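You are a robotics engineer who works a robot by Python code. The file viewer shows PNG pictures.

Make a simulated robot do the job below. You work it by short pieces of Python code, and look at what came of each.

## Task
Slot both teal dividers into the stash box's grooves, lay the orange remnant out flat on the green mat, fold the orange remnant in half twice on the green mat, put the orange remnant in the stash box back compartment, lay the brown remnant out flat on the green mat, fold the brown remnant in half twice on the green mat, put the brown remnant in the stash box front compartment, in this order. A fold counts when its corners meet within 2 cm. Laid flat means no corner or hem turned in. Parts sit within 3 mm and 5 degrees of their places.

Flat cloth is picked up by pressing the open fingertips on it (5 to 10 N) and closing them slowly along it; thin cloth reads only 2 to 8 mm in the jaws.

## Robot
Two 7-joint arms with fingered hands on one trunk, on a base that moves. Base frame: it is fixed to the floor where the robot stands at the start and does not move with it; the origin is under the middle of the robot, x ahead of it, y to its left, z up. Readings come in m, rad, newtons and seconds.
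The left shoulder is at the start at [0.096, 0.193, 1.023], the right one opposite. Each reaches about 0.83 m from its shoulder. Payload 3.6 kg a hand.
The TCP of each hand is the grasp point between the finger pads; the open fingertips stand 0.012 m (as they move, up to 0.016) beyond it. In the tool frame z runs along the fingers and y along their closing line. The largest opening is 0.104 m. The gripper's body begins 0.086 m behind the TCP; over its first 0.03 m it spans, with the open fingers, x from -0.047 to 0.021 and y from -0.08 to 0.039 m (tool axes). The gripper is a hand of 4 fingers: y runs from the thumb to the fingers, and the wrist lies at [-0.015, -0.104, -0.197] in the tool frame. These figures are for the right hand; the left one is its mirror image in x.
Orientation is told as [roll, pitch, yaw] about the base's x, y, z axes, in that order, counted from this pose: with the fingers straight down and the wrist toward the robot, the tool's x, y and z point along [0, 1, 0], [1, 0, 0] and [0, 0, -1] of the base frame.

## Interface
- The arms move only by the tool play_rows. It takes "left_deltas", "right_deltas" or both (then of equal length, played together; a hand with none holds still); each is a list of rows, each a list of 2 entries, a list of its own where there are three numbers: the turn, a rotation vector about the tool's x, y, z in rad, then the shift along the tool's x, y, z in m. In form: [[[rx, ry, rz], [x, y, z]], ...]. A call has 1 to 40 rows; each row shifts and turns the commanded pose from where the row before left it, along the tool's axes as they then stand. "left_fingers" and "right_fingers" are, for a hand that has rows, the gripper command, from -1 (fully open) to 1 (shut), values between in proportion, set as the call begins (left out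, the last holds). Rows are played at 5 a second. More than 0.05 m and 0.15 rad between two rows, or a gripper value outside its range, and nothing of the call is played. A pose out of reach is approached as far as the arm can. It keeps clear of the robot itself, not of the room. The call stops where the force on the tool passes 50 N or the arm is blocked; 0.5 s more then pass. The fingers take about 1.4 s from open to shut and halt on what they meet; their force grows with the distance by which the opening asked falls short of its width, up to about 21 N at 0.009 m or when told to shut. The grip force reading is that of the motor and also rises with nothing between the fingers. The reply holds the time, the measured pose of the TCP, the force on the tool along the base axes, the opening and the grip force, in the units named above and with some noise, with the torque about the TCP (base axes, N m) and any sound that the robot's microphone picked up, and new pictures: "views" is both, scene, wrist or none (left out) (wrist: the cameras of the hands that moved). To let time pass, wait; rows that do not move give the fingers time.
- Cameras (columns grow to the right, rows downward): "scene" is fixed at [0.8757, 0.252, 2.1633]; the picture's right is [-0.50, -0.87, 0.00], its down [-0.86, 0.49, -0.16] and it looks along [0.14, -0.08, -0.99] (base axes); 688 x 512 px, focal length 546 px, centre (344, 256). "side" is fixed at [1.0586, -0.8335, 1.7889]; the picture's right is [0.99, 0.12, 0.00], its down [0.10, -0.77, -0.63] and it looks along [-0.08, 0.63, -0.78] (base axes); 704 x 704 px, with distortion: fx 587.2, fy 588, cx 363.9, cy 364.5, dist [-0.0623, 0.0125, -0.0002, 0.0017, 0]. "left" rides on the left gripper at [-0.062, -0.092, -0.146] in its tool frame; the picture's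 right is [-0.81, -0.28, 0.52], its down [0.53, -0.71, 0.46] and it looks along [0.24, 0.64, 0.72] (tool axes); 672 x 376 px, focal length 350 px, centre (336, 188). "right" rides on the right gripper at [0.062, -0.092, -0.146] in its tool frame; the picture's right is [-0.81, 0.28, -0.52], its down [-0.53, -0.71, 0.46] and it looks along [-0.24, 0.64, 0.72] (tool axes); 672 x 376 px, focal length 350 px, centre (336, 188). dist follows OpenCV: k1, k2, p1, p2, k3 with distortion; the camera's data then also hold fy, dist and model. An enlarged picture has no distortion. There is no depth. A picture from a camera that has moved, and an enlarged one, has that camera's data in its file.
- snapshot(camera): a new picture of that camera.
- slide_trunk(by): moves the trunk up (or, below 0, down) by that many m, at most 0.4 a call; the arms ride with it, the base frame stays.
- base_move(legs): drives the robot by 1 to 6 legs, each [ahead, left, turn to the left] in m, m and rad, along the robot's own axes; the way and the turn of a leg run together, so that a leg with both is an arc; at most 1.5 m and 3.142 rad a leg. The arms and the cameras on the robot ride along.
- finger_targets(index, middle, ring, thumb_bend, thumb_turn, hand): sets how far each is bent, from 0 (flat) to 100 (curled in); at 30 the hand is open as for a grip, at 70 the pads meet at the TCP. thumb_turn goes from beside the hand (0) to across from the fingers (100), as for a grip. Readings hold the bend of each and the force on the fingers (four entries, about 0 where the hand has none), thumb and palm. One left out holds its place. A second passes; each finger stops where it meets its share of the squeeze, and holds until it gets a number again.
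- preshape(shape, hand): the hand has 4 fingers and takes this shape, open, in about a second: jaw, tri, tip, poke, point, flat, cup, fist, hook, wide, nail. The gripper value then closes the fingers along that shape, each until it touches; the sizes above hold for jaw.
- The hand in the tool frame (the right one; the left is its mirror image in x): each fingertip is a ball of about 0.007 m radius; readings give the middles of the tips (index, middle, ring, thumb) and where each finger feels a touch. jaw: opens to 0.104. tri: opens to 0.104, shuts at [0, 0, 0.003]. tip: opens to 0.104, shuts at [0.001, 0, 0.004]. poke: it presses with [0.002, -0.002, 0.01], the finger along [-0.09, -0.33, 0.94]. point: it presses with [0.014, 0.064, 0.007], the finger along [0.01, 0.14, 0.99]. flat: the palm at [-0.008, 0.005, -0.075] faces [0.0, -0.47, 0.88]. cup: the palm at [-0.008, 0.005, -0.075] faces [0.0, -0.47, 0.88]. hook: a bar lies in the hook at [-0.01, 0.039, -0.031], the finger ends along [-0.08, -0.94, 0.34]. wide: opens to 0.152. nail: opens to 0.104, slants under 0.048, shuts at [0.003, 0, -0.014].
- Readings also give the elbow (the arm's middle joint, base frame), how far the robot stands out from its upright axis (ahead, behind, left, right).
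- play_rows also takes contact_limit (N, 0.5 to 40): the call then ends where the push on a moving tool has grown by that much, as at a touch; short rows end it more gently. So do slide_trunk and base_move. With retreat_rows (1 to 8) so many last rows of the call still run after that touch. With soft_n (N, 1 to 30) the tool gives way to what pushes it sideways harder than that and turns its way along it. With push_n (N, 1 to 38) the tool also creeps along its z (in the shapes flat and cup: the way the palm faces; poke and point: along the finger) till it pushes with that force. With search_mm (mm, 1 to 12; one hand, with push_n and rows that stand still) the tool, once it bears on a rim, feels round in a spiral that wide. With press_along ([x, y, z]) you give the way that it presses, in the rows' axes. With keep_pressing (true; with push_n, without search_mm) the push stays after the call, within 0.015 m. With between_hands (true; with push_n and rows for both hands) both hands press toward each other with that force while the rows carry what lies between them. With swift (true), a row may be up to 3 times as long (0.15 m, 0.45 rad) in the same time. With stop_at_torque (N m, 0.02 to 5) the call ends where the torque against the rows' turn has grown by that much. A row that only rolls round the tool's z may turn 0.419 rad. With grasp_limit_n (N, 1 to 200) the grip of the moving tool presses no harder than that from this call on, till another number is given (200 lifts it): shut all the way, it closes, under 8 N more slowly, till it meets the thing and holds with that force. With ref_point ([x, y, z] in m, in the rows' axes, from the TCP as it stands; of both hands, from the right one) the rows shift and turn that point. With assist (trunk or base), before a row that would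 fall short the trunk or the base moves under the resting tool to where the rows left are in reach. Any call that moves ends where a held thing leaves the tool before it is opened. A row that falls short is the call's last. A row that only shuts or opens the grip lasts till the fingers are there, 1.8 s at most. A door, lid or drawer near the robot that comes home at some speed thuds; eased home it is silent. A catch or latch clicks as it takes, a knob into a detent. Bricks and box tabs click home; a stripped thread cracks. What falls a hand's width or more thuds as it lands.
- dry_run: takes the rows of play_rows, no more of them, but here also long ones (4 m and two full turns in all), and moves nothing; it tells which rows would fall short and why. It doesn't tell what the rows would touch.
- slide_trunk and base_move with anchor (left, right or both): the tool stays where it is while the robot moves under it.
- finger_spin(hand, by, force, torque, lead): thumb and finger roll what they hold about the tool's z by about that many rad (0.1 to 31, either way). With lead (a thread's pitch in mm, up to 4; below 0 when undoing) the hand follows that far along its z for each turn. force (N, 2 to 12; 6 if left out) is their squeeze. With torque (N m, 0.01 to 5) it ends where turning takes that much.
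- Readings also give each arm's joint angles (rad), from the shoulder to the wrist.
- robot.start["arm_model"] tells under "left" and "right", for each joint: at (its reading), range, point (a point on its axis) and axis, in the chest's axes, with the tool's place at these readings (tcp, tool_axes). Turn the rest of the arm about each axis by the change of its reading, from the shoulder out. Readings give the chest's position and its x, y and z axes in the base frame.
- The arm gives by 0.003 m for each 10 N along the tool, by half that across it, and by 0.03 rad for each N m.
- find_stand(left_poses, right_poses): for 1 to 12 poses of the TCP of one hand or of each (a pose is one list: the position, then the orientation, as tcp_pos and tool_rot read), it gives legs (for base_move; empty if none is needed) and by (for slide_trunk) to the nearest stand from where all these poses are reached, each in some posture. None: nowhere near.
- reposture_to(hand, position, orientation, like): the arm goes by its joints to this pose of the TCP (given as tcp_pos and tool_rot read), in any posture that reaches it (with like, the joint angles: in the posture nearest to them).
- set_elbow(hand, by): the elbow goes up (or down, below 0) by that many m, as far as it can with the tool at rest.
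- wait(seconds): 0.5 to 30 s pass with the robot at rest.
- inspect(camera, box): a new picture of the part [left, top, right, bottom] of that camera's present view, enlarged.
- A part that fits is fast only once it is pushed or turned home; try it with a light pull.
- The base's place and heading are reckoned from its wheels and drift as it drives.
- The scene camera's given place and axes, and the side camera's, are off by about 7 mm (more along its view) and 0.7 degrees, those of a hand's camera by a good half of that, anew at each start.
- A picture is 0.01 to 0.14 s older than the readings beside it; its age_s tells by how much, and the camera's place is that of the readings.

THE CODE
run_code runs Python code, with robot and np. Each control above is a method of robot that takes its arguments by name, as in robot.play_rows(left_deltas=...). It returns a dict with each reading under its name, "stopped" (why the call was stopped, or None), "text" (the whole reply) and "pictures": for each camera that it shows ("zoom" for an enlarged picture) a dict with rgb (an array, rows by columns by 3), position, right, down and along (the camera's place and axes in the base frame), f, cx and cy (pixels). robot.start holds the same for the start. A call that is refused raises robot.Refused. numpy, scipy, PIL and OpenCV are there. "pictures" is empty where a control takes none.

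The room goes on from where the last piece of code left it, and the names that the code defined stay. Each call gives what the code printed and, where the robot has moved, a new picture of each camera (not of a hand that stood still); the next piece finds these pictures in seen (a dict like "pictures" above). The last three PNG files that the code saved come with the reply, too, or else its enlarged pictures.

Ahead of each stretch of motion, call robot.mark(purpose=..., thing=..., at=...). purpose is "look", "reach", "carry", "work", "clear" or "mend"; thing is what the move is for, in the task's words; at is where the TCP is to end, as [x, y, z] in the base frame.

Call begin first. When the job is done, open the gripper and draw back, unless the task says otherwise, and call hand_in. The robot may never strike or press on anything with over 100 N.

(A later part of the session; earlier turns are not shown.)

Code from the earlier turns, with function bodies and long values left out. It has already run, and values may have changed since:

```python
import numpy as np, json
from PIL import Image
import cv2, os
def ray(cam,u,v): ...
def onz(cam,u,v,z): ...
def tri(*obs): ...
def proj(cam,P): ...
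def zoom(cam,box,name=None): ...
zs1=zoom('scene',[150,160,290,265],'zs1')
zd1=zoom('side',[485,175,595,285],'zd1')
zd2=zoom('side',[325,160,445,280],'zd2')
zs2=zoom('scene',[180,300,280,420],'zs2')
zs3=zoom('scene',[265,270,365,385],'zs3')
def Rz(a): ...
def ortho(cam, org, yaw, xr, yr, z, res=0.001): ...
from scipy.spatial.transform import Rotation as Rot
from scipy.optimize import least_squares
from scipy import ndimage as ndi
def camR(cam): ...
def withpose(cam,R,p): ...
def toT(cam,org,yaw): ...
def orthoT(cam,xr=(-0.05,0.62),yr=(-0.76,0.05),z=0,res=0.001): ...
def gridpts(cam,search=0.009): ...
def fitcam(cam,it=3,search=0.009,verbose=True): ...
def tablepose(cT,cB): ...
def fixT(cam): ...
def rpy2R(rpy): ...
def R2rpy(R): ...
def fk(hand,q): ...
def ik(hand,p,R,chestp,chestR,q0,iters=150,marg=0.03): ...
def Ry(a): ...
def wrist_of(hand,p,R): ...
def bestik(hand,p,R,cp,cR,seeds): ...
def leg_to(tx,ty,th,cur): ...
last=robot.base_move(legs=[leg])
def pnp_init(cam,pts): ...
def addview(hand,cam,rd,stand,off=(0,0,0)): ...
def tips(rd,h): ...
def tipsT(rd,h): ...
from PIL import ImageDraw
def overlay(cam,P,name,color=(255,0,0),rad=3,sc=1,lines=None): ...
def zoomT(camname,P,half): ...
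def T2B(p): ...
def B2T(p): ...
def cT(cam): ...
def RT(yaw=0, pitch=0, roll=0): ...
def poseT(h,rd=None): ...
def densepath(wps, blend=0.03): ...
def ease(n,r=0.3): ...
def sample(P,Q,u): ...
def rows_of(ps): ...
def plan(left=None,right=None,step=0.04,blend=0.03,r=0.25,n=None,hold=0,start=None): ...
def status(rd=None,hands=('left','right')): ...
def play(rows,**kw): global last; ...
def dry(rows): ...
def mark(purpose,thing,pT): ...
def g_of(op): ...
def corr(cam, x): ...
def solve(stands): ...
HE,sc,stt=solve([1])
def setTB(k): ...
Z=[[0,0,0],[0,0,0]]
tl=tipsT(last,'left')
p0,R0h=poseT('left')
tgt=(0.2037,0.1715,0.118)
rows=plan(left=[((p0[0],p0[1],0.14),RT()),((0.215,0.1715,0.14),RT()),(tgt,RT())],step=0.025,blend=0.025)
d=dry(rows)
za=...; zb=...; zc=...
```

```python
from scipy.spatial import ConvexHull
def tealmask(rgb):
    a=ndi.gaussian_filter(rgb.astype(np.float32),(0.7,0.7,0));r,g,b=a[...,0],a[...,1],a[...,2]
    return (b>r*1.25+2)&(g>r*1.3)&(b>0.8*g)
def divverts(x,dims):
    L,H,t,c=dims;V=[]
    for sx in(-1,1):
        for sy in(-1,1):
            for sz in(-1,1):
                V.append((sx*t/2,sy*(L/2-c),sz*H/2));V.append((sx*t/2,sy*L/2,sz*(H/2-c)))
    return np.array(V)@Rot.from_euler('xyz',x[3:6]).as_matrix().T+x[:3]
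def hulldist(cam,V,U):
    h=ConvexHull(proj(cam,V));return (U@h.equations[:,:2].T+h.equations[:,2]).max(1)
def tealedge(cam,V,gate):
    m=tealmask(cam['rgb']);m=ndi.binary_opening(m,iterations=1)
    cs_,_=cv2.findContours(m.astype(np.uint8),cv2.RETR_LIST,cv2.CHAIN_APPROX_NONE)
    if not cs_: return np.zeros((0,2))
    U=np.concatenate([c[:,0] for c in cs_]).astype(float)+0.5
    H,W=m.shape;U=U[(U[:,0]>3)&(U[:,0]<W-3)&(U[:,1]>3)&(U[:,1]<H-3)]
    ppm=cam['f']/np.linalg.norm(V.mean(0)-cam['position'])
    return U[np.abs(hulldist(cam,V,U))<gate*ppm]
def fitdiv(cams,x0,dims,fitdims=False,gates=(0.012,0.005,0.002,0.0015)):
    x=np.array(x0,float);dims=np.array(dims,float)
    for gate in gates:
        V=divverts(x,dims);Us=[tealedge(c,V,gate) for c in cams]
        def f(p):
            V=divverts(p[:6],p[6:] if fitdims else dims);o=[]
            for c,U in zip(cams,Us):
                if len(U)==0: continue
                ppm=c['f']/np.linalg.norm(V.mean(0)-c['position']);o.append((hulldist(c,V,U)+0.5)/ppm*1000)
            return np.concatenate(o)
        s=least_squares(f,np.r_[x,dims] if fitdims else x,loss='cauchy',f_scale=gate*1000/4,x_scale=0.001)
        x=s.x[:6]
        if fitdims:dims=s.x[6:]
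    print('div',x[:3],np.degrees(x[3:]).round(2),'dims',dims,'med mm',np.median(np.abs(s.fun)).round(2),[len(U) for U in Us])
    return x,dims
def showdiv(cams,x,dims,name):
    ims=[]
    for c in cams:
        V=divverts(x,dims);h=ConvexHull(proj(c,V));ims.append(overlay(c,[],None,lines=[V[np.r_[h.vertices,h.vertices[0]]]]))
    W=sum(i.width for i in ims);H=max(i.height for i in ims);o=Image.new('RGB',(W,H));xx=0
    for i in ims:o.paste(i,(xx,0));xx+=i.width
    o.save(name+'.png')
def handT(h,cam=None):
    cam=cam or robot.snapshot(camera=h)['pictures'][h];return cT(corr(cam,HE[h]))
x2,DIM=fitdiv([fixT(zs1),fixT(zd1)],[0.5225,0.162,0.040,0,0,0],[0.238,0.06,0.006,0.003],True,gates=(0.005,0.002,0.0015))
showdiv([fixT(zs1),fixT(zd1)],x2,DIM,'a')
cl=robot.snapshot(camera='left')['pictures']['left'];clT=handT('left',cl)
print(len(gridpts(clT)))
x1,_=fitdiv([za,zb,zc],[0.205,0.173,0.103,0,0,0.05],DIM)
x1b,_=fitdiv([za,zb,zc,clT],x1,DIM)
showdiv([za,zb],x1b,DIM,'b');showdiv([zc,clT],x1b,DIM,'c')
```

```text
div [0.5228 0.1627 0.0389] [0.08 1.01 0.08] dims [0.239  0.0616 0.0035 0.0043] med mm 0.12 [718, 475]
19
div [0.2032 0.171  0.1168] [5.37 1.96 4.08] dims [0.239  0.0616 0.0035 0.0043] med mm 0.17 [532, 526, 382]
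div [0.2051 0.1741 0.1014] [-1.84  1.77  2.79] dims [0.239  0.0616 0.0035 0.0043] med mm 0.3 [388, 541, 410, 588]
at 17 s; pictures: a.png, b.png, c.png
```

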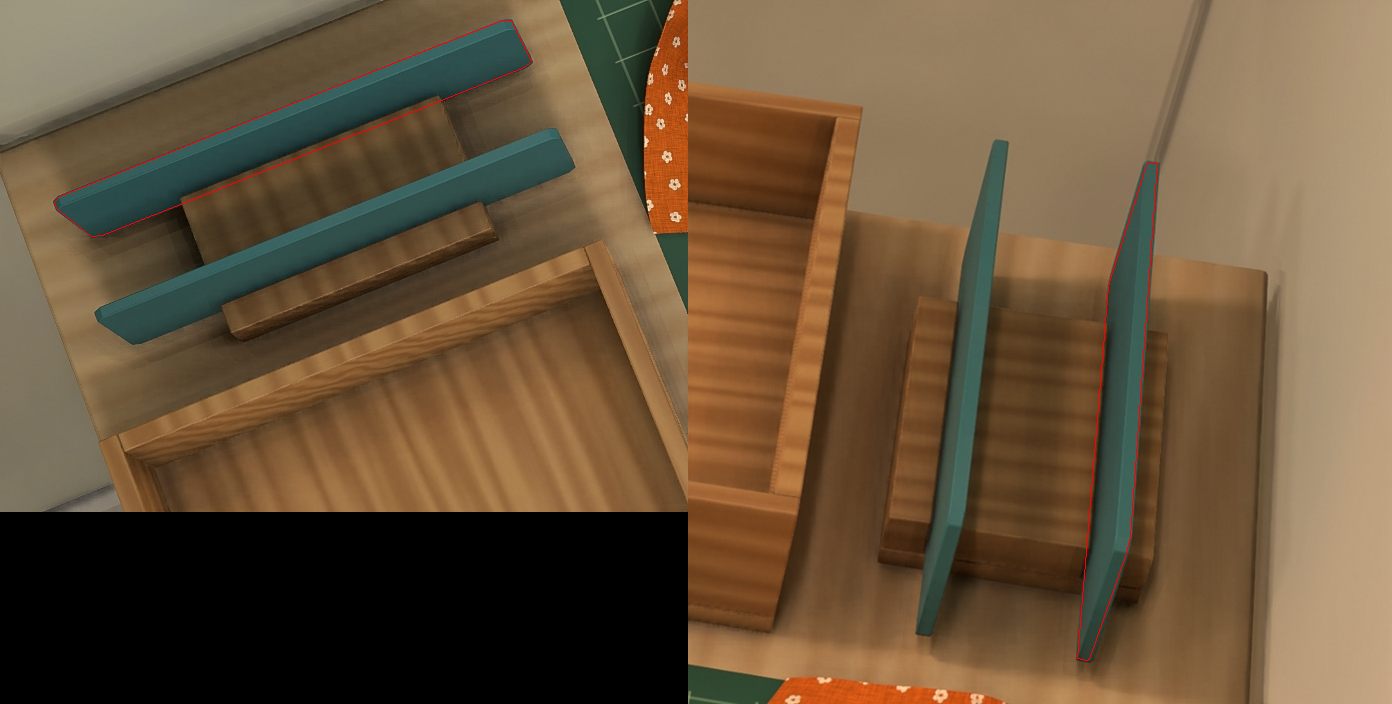

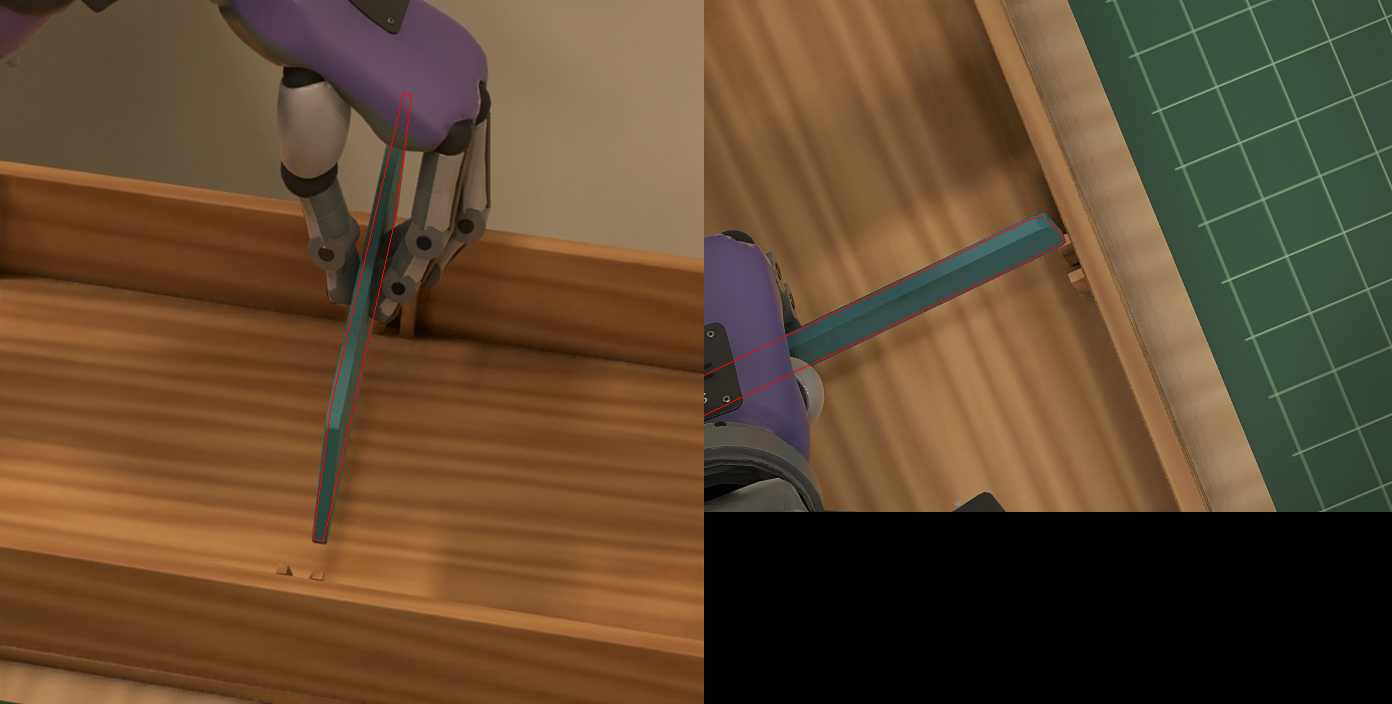

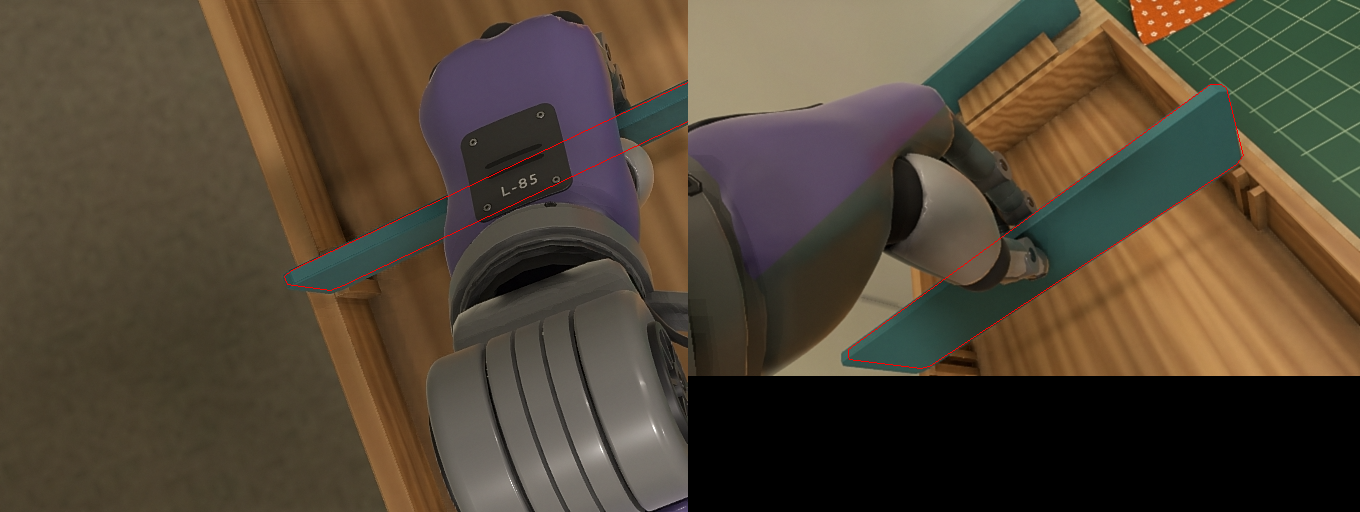

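```python
def tealedge(cam,V,gate):
    rgb=cam['rgb'].astype(np.float32);m=ndi.binary_opening(tealmask(cam['rgb']),iterations=1)
    uv=proj(cam,V);h=ConvexHull(uv);poly=uv[h.vertices];ctr=poly.mean(0)
    ppm=cam['f']/np.linalg.norm(V.mean(0)-cam['position']);g=max(gate*ppm,3)+3;H,W=m.shape;out=[]
    ts=np.arange(-g-3,g+5,0.5)
    for a,b in zip(poly,np.roll(poly,-1,0)):
        L=np.linalg.norm(b-a)
        if L<3: continue
        t=(b-a)/L;n=np.array([t[1],-t[0]]);n=n if n@(a-ctr)>0 else -n
        for s in np.arange(1.5,L-1,2 if L<80 else 4):
            q=a+t*s+np.outer(ts,n)
            if q.min()<2 or q[:,0].max()>W-2 or q[:,1].max()>H-2: continue
            cc=[q[:,1]-0.5,q[:,0]-0.5];mm=ndi.map_coordinates(m.astype(np.float32),cc,order=1)>0.5
            k=np.where(mm[:-1]&~mm[1:])[0]
            k=k[(k>=5)&(k<len(ts)-12)]
            if len(k)==0: continue
            k=k[np.argmin(np.abs(ts[k]))]
            col=np.stack([ndi.map_coordinates(rgb[...,i],cc,order=1) for i in range(3)],1)
            ci,co=col[k-3],col[k+10]
            if not(co[0]>co[2]*1.45): continue   # wood, floor or wall behind; not the hand
            w=(col[k-3:k+11,0]-col[k-3:k+11,2]-(ci[0]-ci[2]))/((co[0]-co[2])-(ci[0]-ci[2]))
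            j=np.argmax(w>0.5)
            if j==0: continue
            tt=ts[k-3+j-1]+0.5*(0.5-w[j-1])/(w[j]-w[j-1]);out.append(a+t*s+n*(tt-0.5))
    return np.array(out).reshape(-1,2)
x2,DIM=fitdiv([fixT(zs1),fixT(zd1)],[0.5225,0.162,0.040,0,0,0],[0.238,0.06,0.005,0.003],True,gates=(0.004,0.002,0.0015))
zl=robot.inspect(camera='left',box=[440,110,672,250])['pictures']['zoom']
zl3=robot.inspect(camera='left',box=[130,250,350,376])['pictures']['zoom']
x1,_=fitdiv([za,zb,zc],[0.205,0.173,0.103,0,0,0.06],DIM,gates=(0.005,0.003,0.002,0.0015))
GM=np.array([[0.2037,0.0556,0.06],[0.2037,0.2913,0.06]])
ims=[overlay(handT('left',z),GM,None,lines=[divverts(x1,DIM)[np.r_[ConvexHull(proj(handT('left',z),divverts(x1,DIM))).vertices]],np.array([[0,0.0425,0.06],[0.405,0.0425,0.06]])]) for z in(zl,zl3)]
Image.fromarray(np.concatenate([np.array(i) for i in ims],0)).save('c.png')
showdiv([za,zb,zc],x1,DIM,'b')
```

```text
div [0.5231 0.1626 0.038 ] [0.11 0.22 0.06] dims [0.2399 0.0619 0.0052 0.0036] med mm 0.06 [225, 119]
div [0.2046 0.1735 0.1037] [-1.11  1.6   3.02] dims [0.2399 0.0619 0.0052 0.0036] med mm 0.06 [84, 159, 118]
at 17 s; pictures: c.png
```

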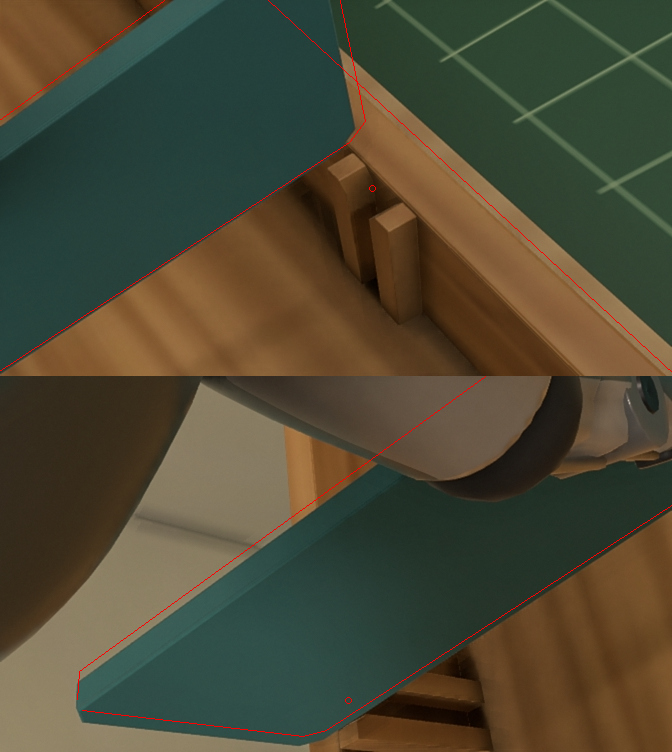

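```python
def patch(cam,xc,yc,z,half=0.02,res=0.0001):
    im=Image.fromarray(orthoT(cam,(xc-half,xc+half),(yc-half,yc+half),z,res));d=ImageDraw.Draw(im);n=im.width
    for k in range(0,n,50):
        d.line([(k,0),(k,6)],fill=(255,255,255));d.line([(0,k),(6,k)],fill=(255,255,255))
    d.line([(n/2,0),(n/2,n)],fill=(255,0,0));d.line([(0,n/2),(n,n/2)],fill=(255,0,0));return np.array(im)[:int(2*half/res)-1,:int(2*half/res)-1]
row1=[patch(fixT(zs2),0.2037,0.293,0.06),patch(fixT(zs3),0.2037,0.053,0.06),patch(fixT(zs2),0.011,0.293,0.06),patch(fixT(zs3),0.011,0.053,0.06)]
row2=[patch(fixT(zd2),0.2037,0.293,0.06),patch(fixT(zd2),0.2037,0.053,0.06),patch(fixT(zd2),0.011,0.293,0.06),patch(fixT(zd2),0.011,0.053,0.06)]
Image.fromarray(np.concatenate([np.concatenate(row1,1),np.concatenate(row2,1)],0)).save('a.png')
```

```text
at 17 s; pictures: a.png
```

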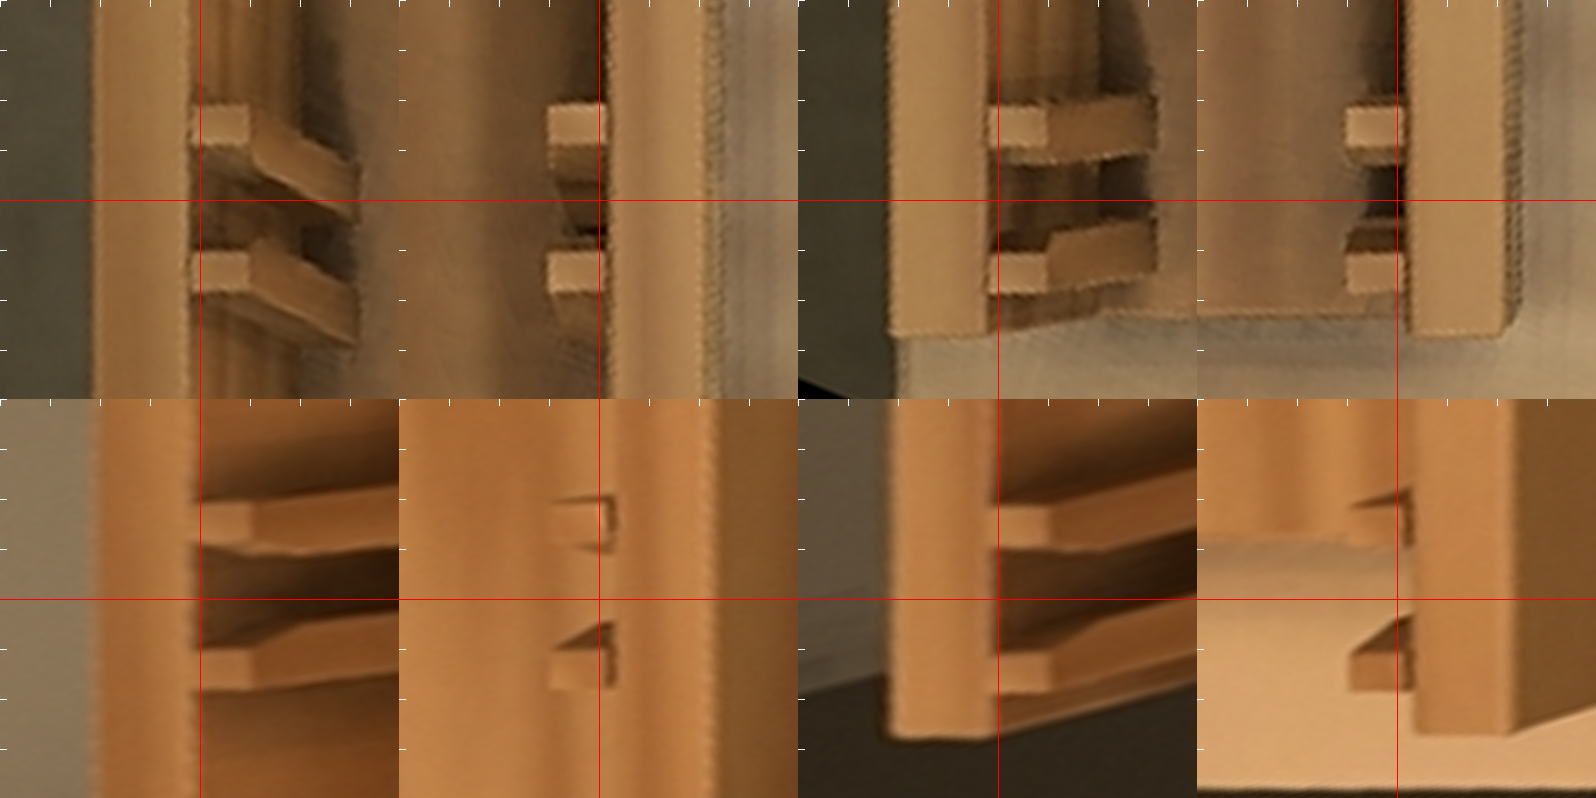

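```python
def handfor(xnow,ctr):
    p,R=poseT('left');Rd=Rot.from_euler('xyz',xnow[3:6]).as_matrix()
    return np.array(ctr)+Rd.T@(p-xnow[:3]),Rd.T@R
def measure_div(xc,x0):
    za=zoomT('side',(xc,0.17,0.08),58);zb=zoomT('scene',(xc,0.06,0.08),58);zc=zoomT('scene',(xc,0.28,0.08),58)
    x,_=fitdiv([za,zb,zc],x0,DIM,gates=(0.006,0.003,0.002,0.0015));showdiv([za,zb,zc],x,DIM,'b');return x
x1[3]=np.radians(-1.3)
tp,tR=handfor(x1,(0.2039,0.1729,0.0955))
mark('carry','teal divider',tp)
play(plan(left=[(tp,tR)],n=3))
x1=measure_div(0.2039,[0.2039,0.1729,0.0955,0,0,0])
```

```text
left T [0.2035 0.1705 0.1105] rpy [ 0.027 -0.024 -0.054] F [ 0.7  0.6 -0.5] M [-0.02, -0.04, -0.04] open 0.0 grip 20.5 ff [12.7, 5.5, 3.2, 0.0, 21.5, 0.0] elbow [-0.12  0.16  0.12] q [ 0.18  0.85  1.    2.22  1.22 -1.65 -0.05]
  > left_touch: [[-0.0067, 0.0046, 0.0047], [0.0105, 0.0023, 0.004], [0.0271, 0.003, 0.0003], [0.0022, -0.0021, 0.0038]]
  > left joints allow a turn about the tool's z of: [3.316, -1.571]
div [0.2041 0.1744 0.0972] [ 1.47 -0.04  1.82] dims [0.2399 0.0619 0.0052 0.0036] med mm 0.03 [61, 128, 108]
at 18 s; pictures: scene, left, side
```

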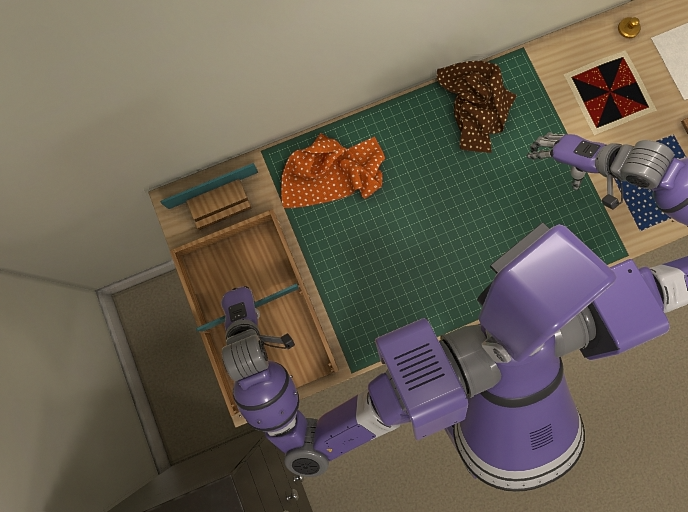

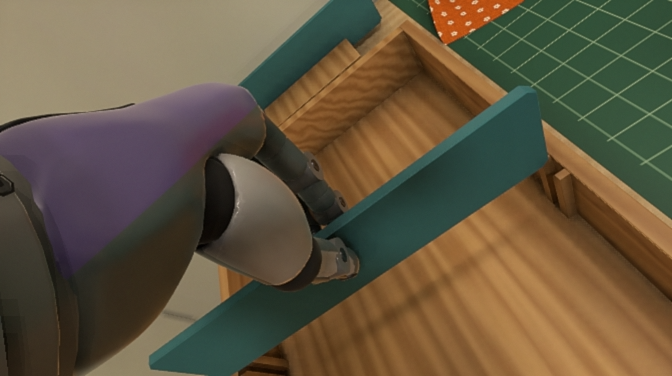

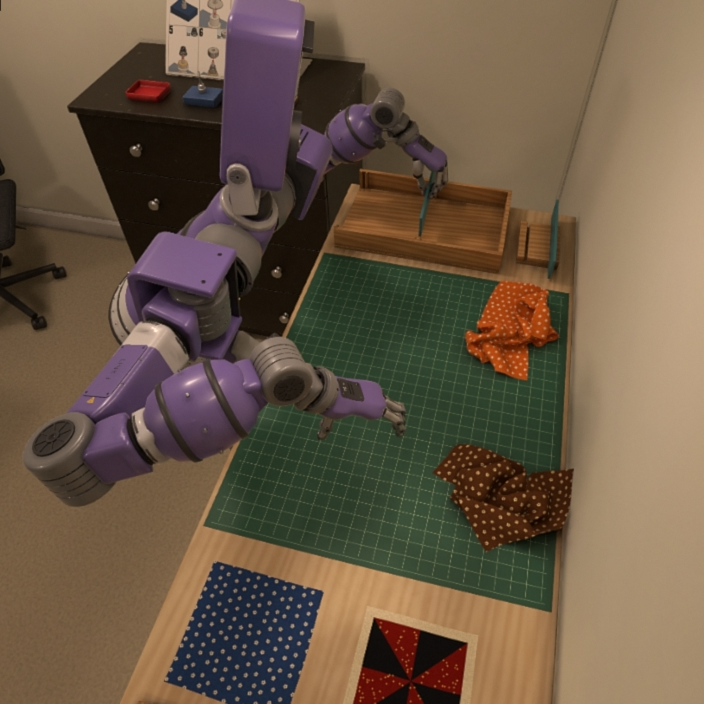

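```python
def measure_div(xc,x0):
    global za,zb,zc
    za=zoomT('side',(xc,0.17,0.08),58);zb=zoomT('scene',(xc,0.06,0.08),58);zc=zoomT('scene',(xc,0.28,0.08),58)
    x,_=fitdiv([za,zb,zc],x0,DIM,gates=(0.006,0.003,0.002,0.0015));showdiv([za],x,DIM,'a');showdiv([zb,zc],x,DIM,'b')
    zl=robot.inspect(camera='left',box=[440,110,672,250])['pictures']['zoom']
    zl3=robot.inspect(camera='left',box=[130,250,350,376])['pictures']['zoom']
    ims=[overlay(handT('left',z),[],None,lines=[divverts(x,DIM)[np.r_[ConvexHull(proj(handT('left',z),divverts(x,DIM))).vertices]],np.array([[0,0.0519,0.06],[0.405,0.0519,0.06]])]) for z in(zl,zl3)]
    Image.fromarray(np.concatenate([np.array(i) for i in ims],0)).save('c.png')
    Rd=Rot.from_euler('xyz',x[3:6]).as_matrix()
    print('bottom corners',x[:3]+Rd@[0,0.12,-0.031],x[:3]+Rd@[0,-0.12,-0.031])
    return x
x1=measure_div(0.2039,x1)
```

```text
div [0.2041 0.1744 0.0972] [ 1.46 -0.04  1.82] dims [0.2399 0.0619 0.0052 0.0036] med mm 0.03 [60, 131, 108]
bottom corners [0.2003 0.2951 0.0693] [0.2079 0.0553 0.0631]
at 18 s; pictures: a.png, b.png, c.png
```

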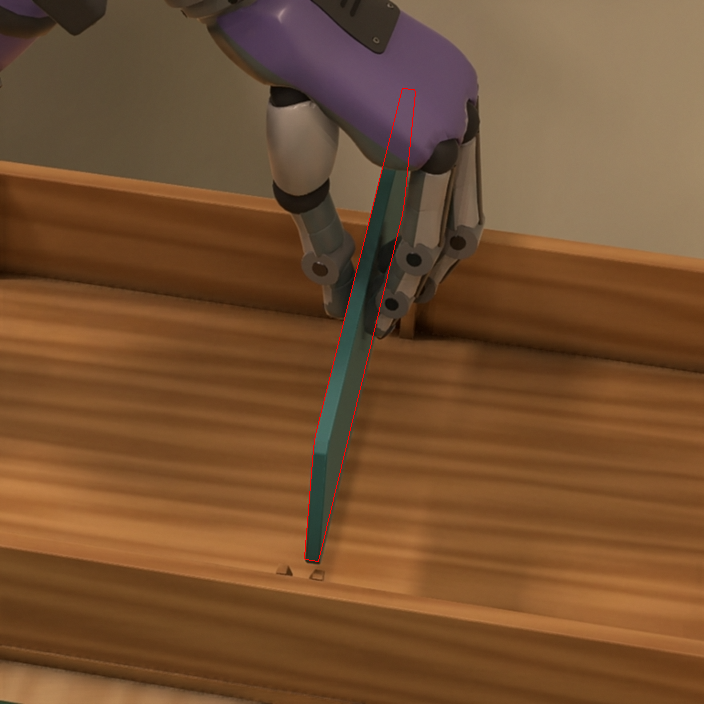

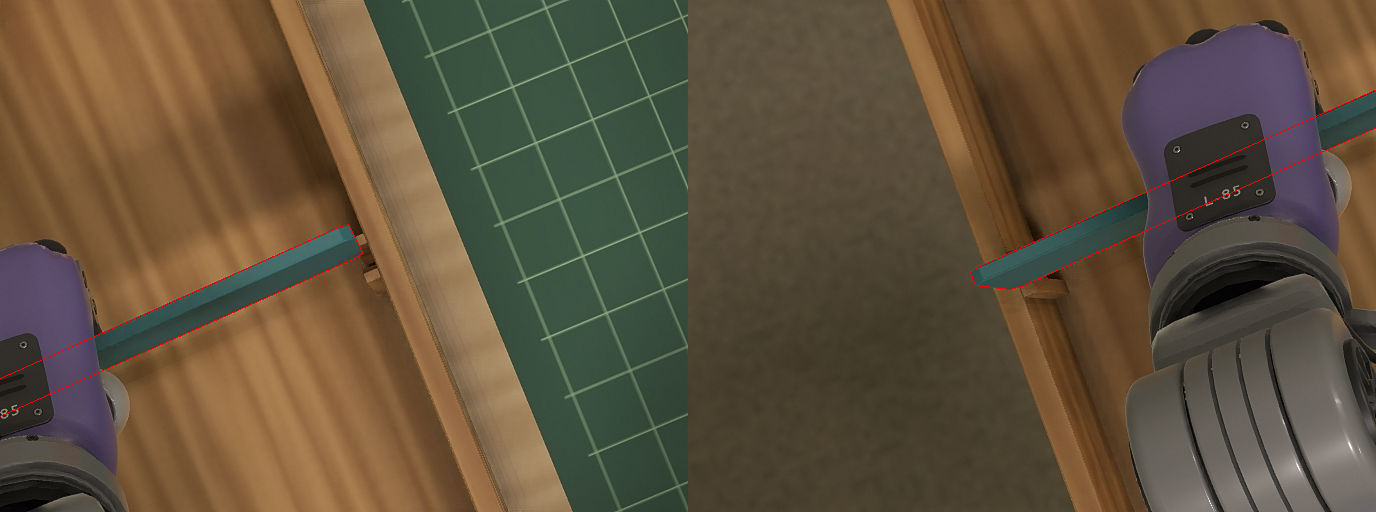

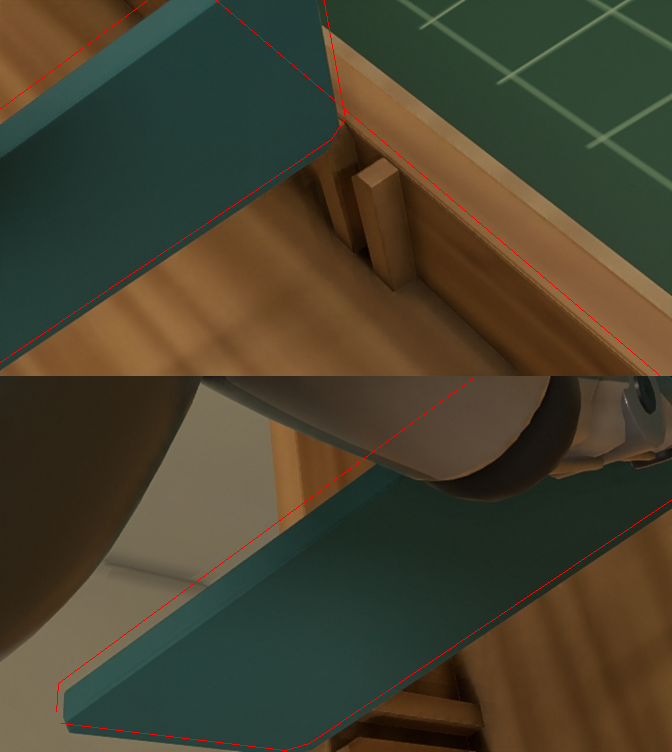

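```python
tp,tR=handfor(x1,(0.2039,0.1729,0.094))
mark('carry','teal divider',tp)
play(plan(left=[(tp,tR)],n=2))
x1=measure_div(0.2039,[0.2039,0.1729,0.094,0,0,0])
print(last['left_fingertips'])
```

```text
left T [0.2024 0.169  0.1064] rpy [ 0.006 -0.026 -0.085] F [ 0.5  0.3 -0.9] M [0.01, 0.0, -0.01] open 0.0 grip 20.9 ff [12.6, 5.6, 3.0, 0.0, 21.2, 0.1] elbow [-0.12  0.16  0.12] q [ 0.18  0.84  0.99  2.2   1.25 -1.64 -0.08]
  > left_touch: [[-0.0062, 0.005, 0.0047], [0.0097, 0.0029, 0.0038], [0.0268, 0.0021, 0.0001], [0.0024, -0.0013, 0.0032]]
  > left joints allow a turn about the tool's z of: [3.316, -1.571]
div [0.2044 0.1727 0.0922] [ 0.14 -0.12 -0.01] dims [0.2399 0.0619 0.0052 0.0036] med mm 0.04 [61, 114, 99]
bottom corners [0.2045 0.2928 0.0615] [0.2045 0.0528 0.061 ]
[[-0.0061, 0.0091, 0.0037], [0.0115, 0.0081, 0.0038], [0.0278, 0.0067, 0.0002], [0.0005, -0.0072, 0.0028]]
at 19 s; pictures: scene, left, side, a.png, b.png, c.png
```

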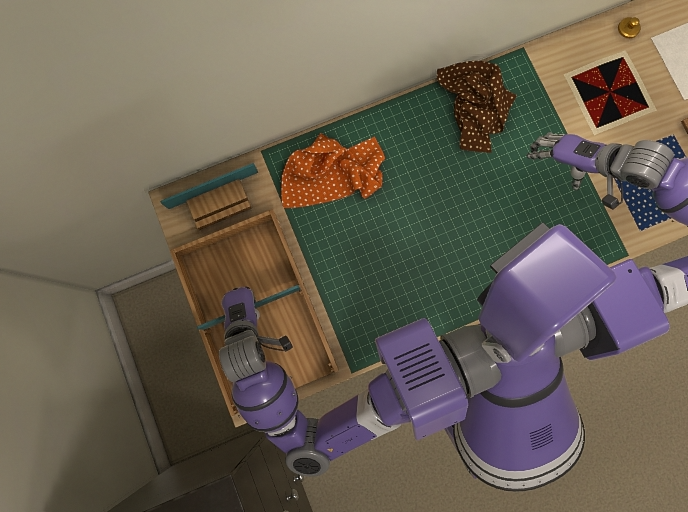

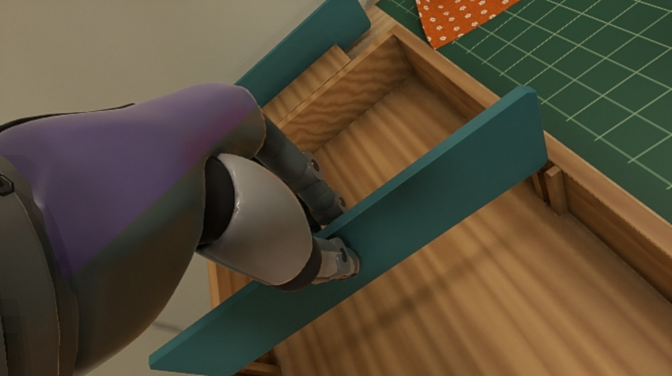

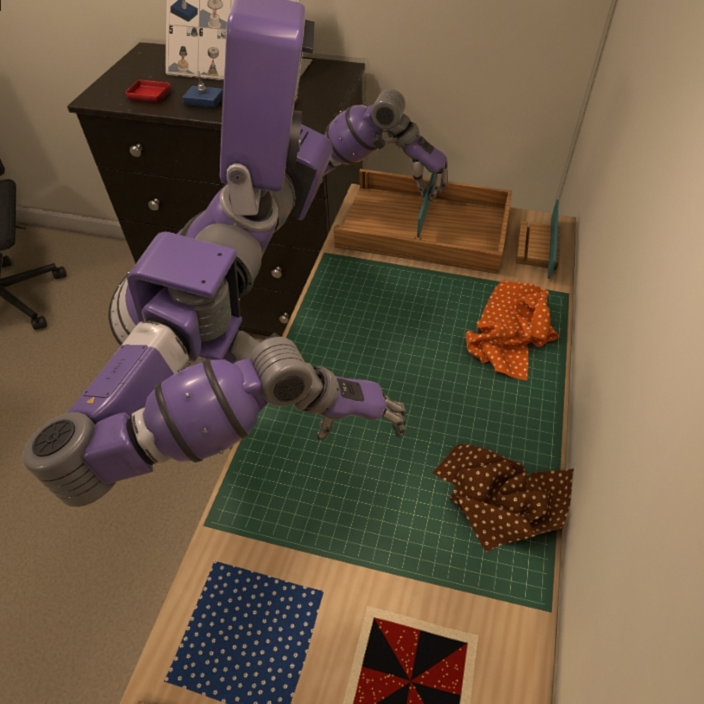

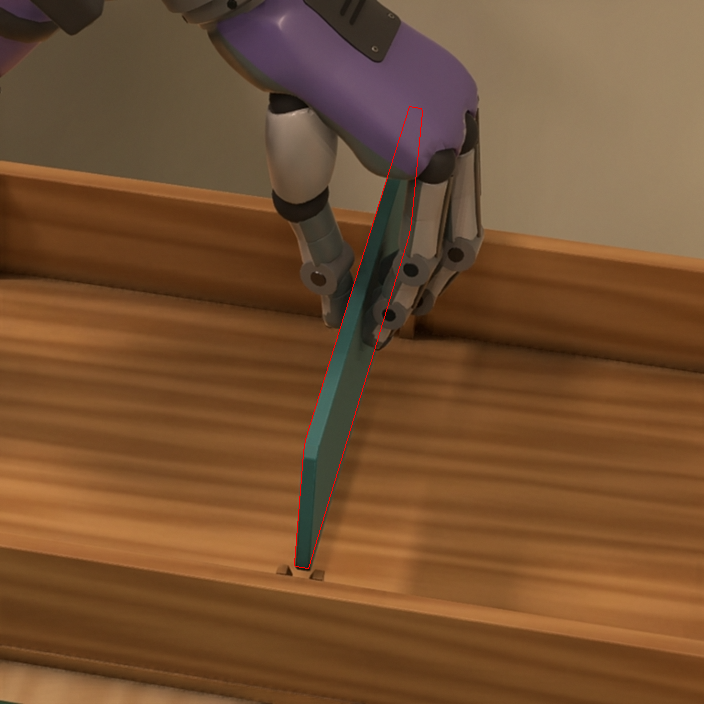

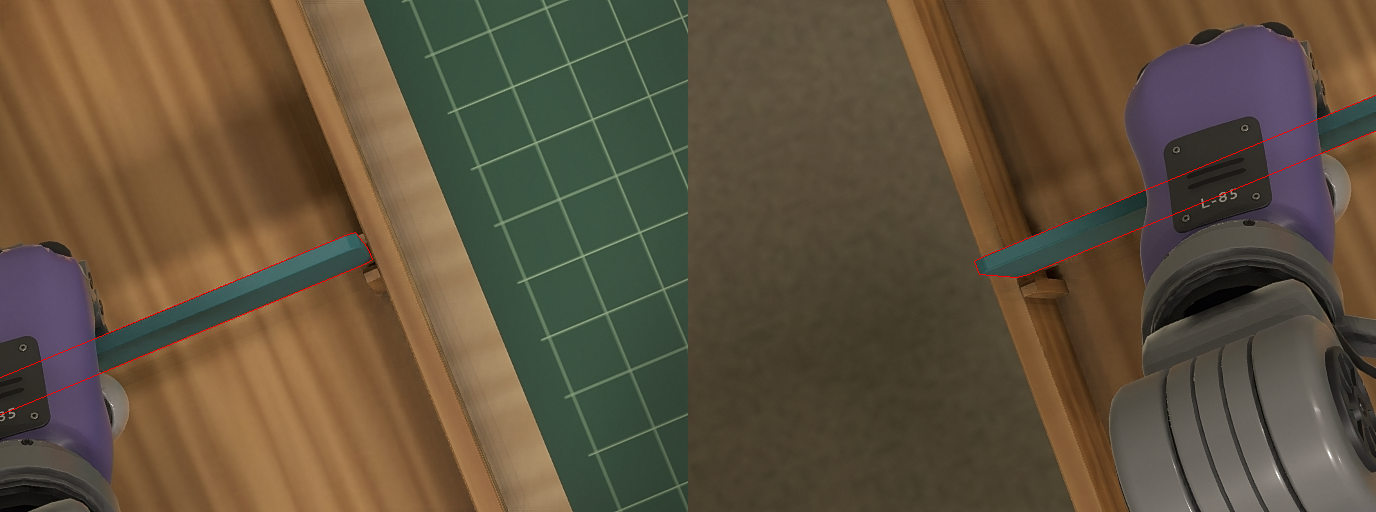

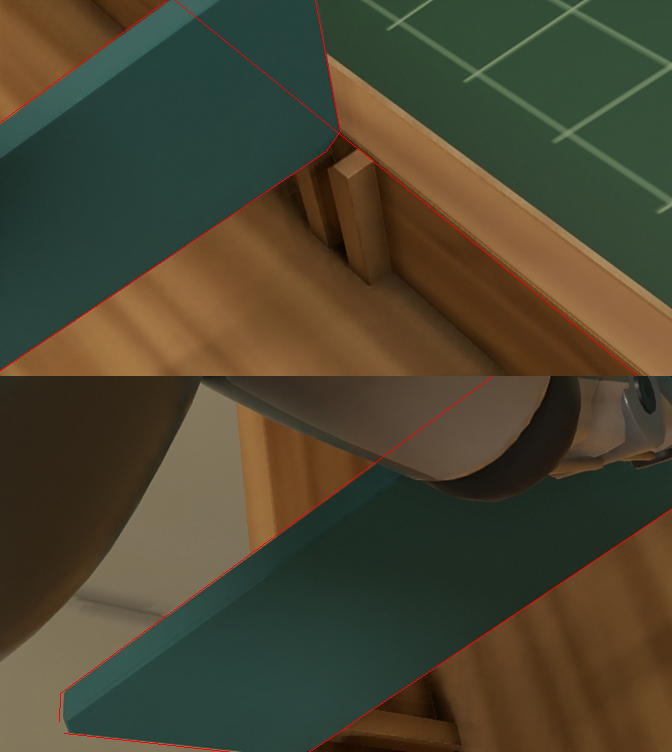

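```python
p,R=poseT('left');tp=p+np.array([-0.0005,0.0002,-0.061])
mark('work','teal divider',tp)
play(plan(left=[(tp,R)],step=0.005,r=0),contact_limit=8)
x1=measure_div(0.2039,[0.2039,0.1729,0.092+poseT('left')[0][2]-p[2],0,0,0])
```

```text
STOPPED: stopped in row 3 (left hand): the force on the tool changed by as much as was asked; the commanded pose now lies on the row's line, as far along as the tool got
left T [0.2025 0.1707 0.1056] rpy [ 0.005 -0.029 -0.085] F [-0.1  1.2  0.8] M [0.0, 0.02, -0.03] open 0.0 grip 20.4 ff [11.3, 4.9, 3.6, 0.0, 19.7, 0.0] elbow [-0.12  0.16  0.11] q [ 0.18  0.84  1.    2.2   1.25 -1.64 -0.09]
  > left_touch: [[-0.0064, 0.0043, 0.0037], [0.0103, 0.0034, 0.0042], [0.0281, 0.0028, 0.0011], [0.003, -0.0027, 0.0023]]
  > left joints allow a turn about the tool's z of: [1.745, -1.571]
  > stopped in row 3 (left hand): the force on the tool changed by as much as was asked; the commanded pose now lies on the row's line, as far along as the tool got
div [0.1961 0.1598 0.1557] [ 0.7  -0.41 -2.17] dims [0.2399 0.0619 0.0052 0.0036] med mm 0.03 [0, 98, 102]
bottom corners [0.2009 0.28   0.1262] [0.1918 0.0402 0.1232]
at 20 s; pictures: scene, side, a.png, b.png, c.png
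```

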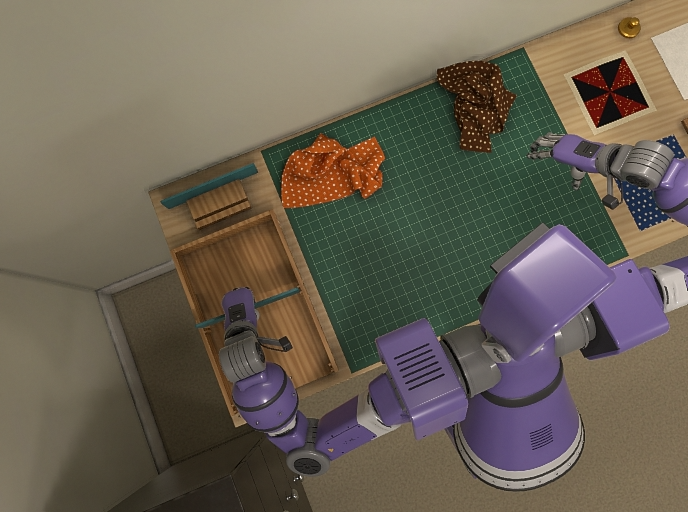

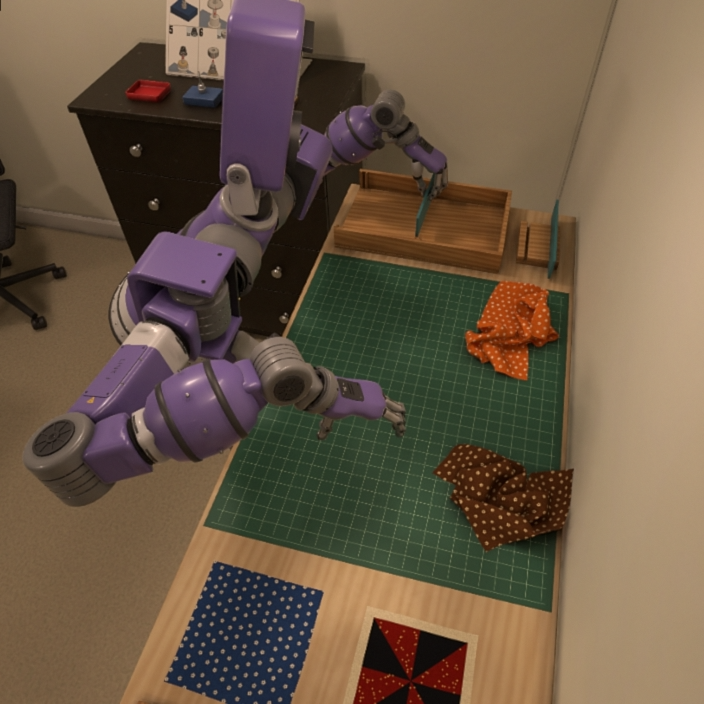

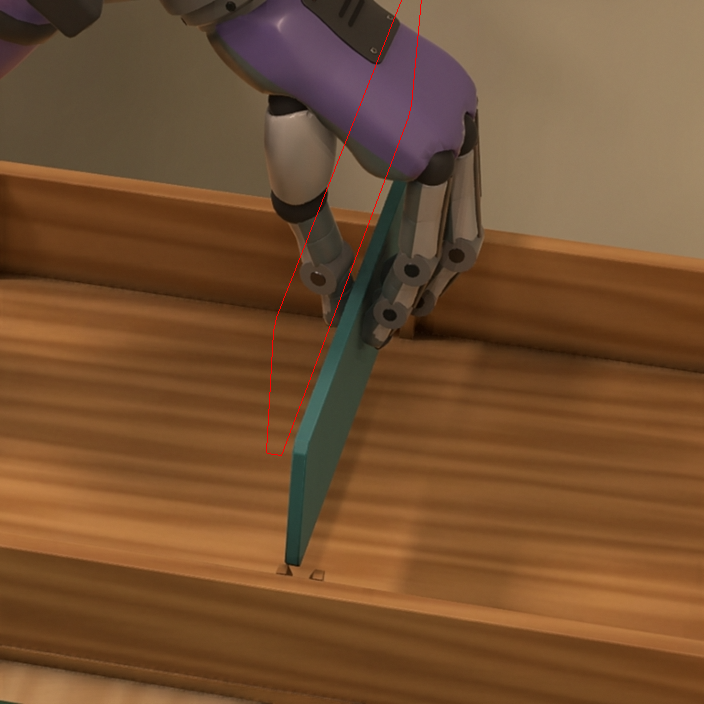

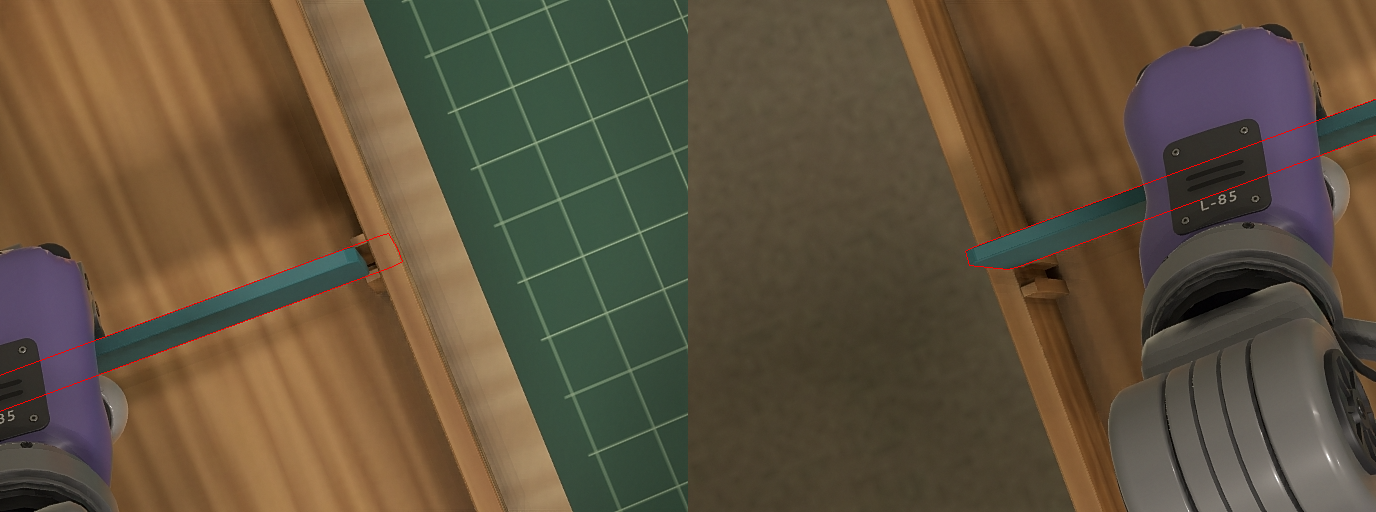

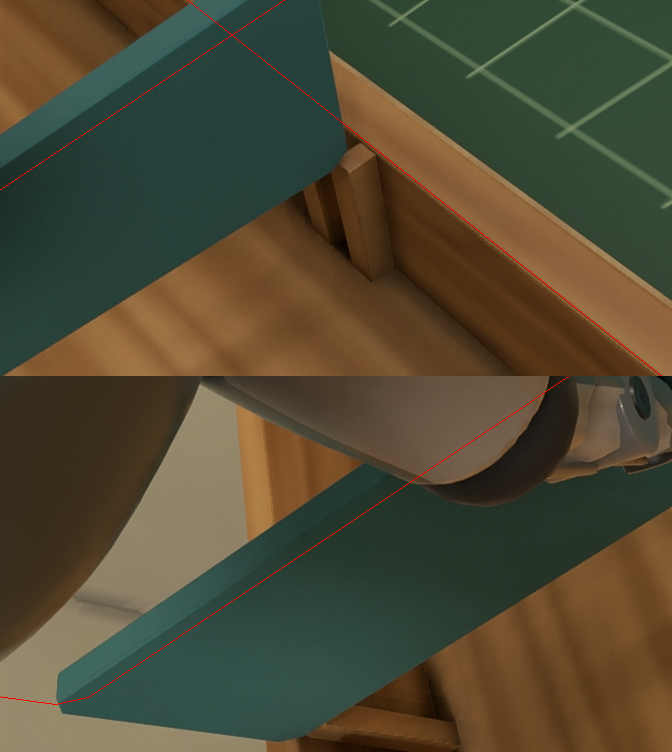

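```python
x1=measure_div(0.2039,[0.2042,0.1765,0.092,0,0,-0.03])
print(last['left_fingertips'])
```

```text
div [0.2045 0.1753 0.0913] [ 0.22  0.2  -2.23] dims [0.2399 0.0619 0.0052 0.0036] med mm 0.03 [61, 117, 102]
bottom corners [0.2091 0.2954 0.0607] [0.1997 0.0556 0.0598]
[[-0.0048, 0.0085, 0.0046], [0.0115, 0.0081, 0.0038], [0.028, 0.0068, 0.0008], [0.0027, -0.0069, 0.0031]]
at 20 s; pictures: a.png, b.png, c.png
```

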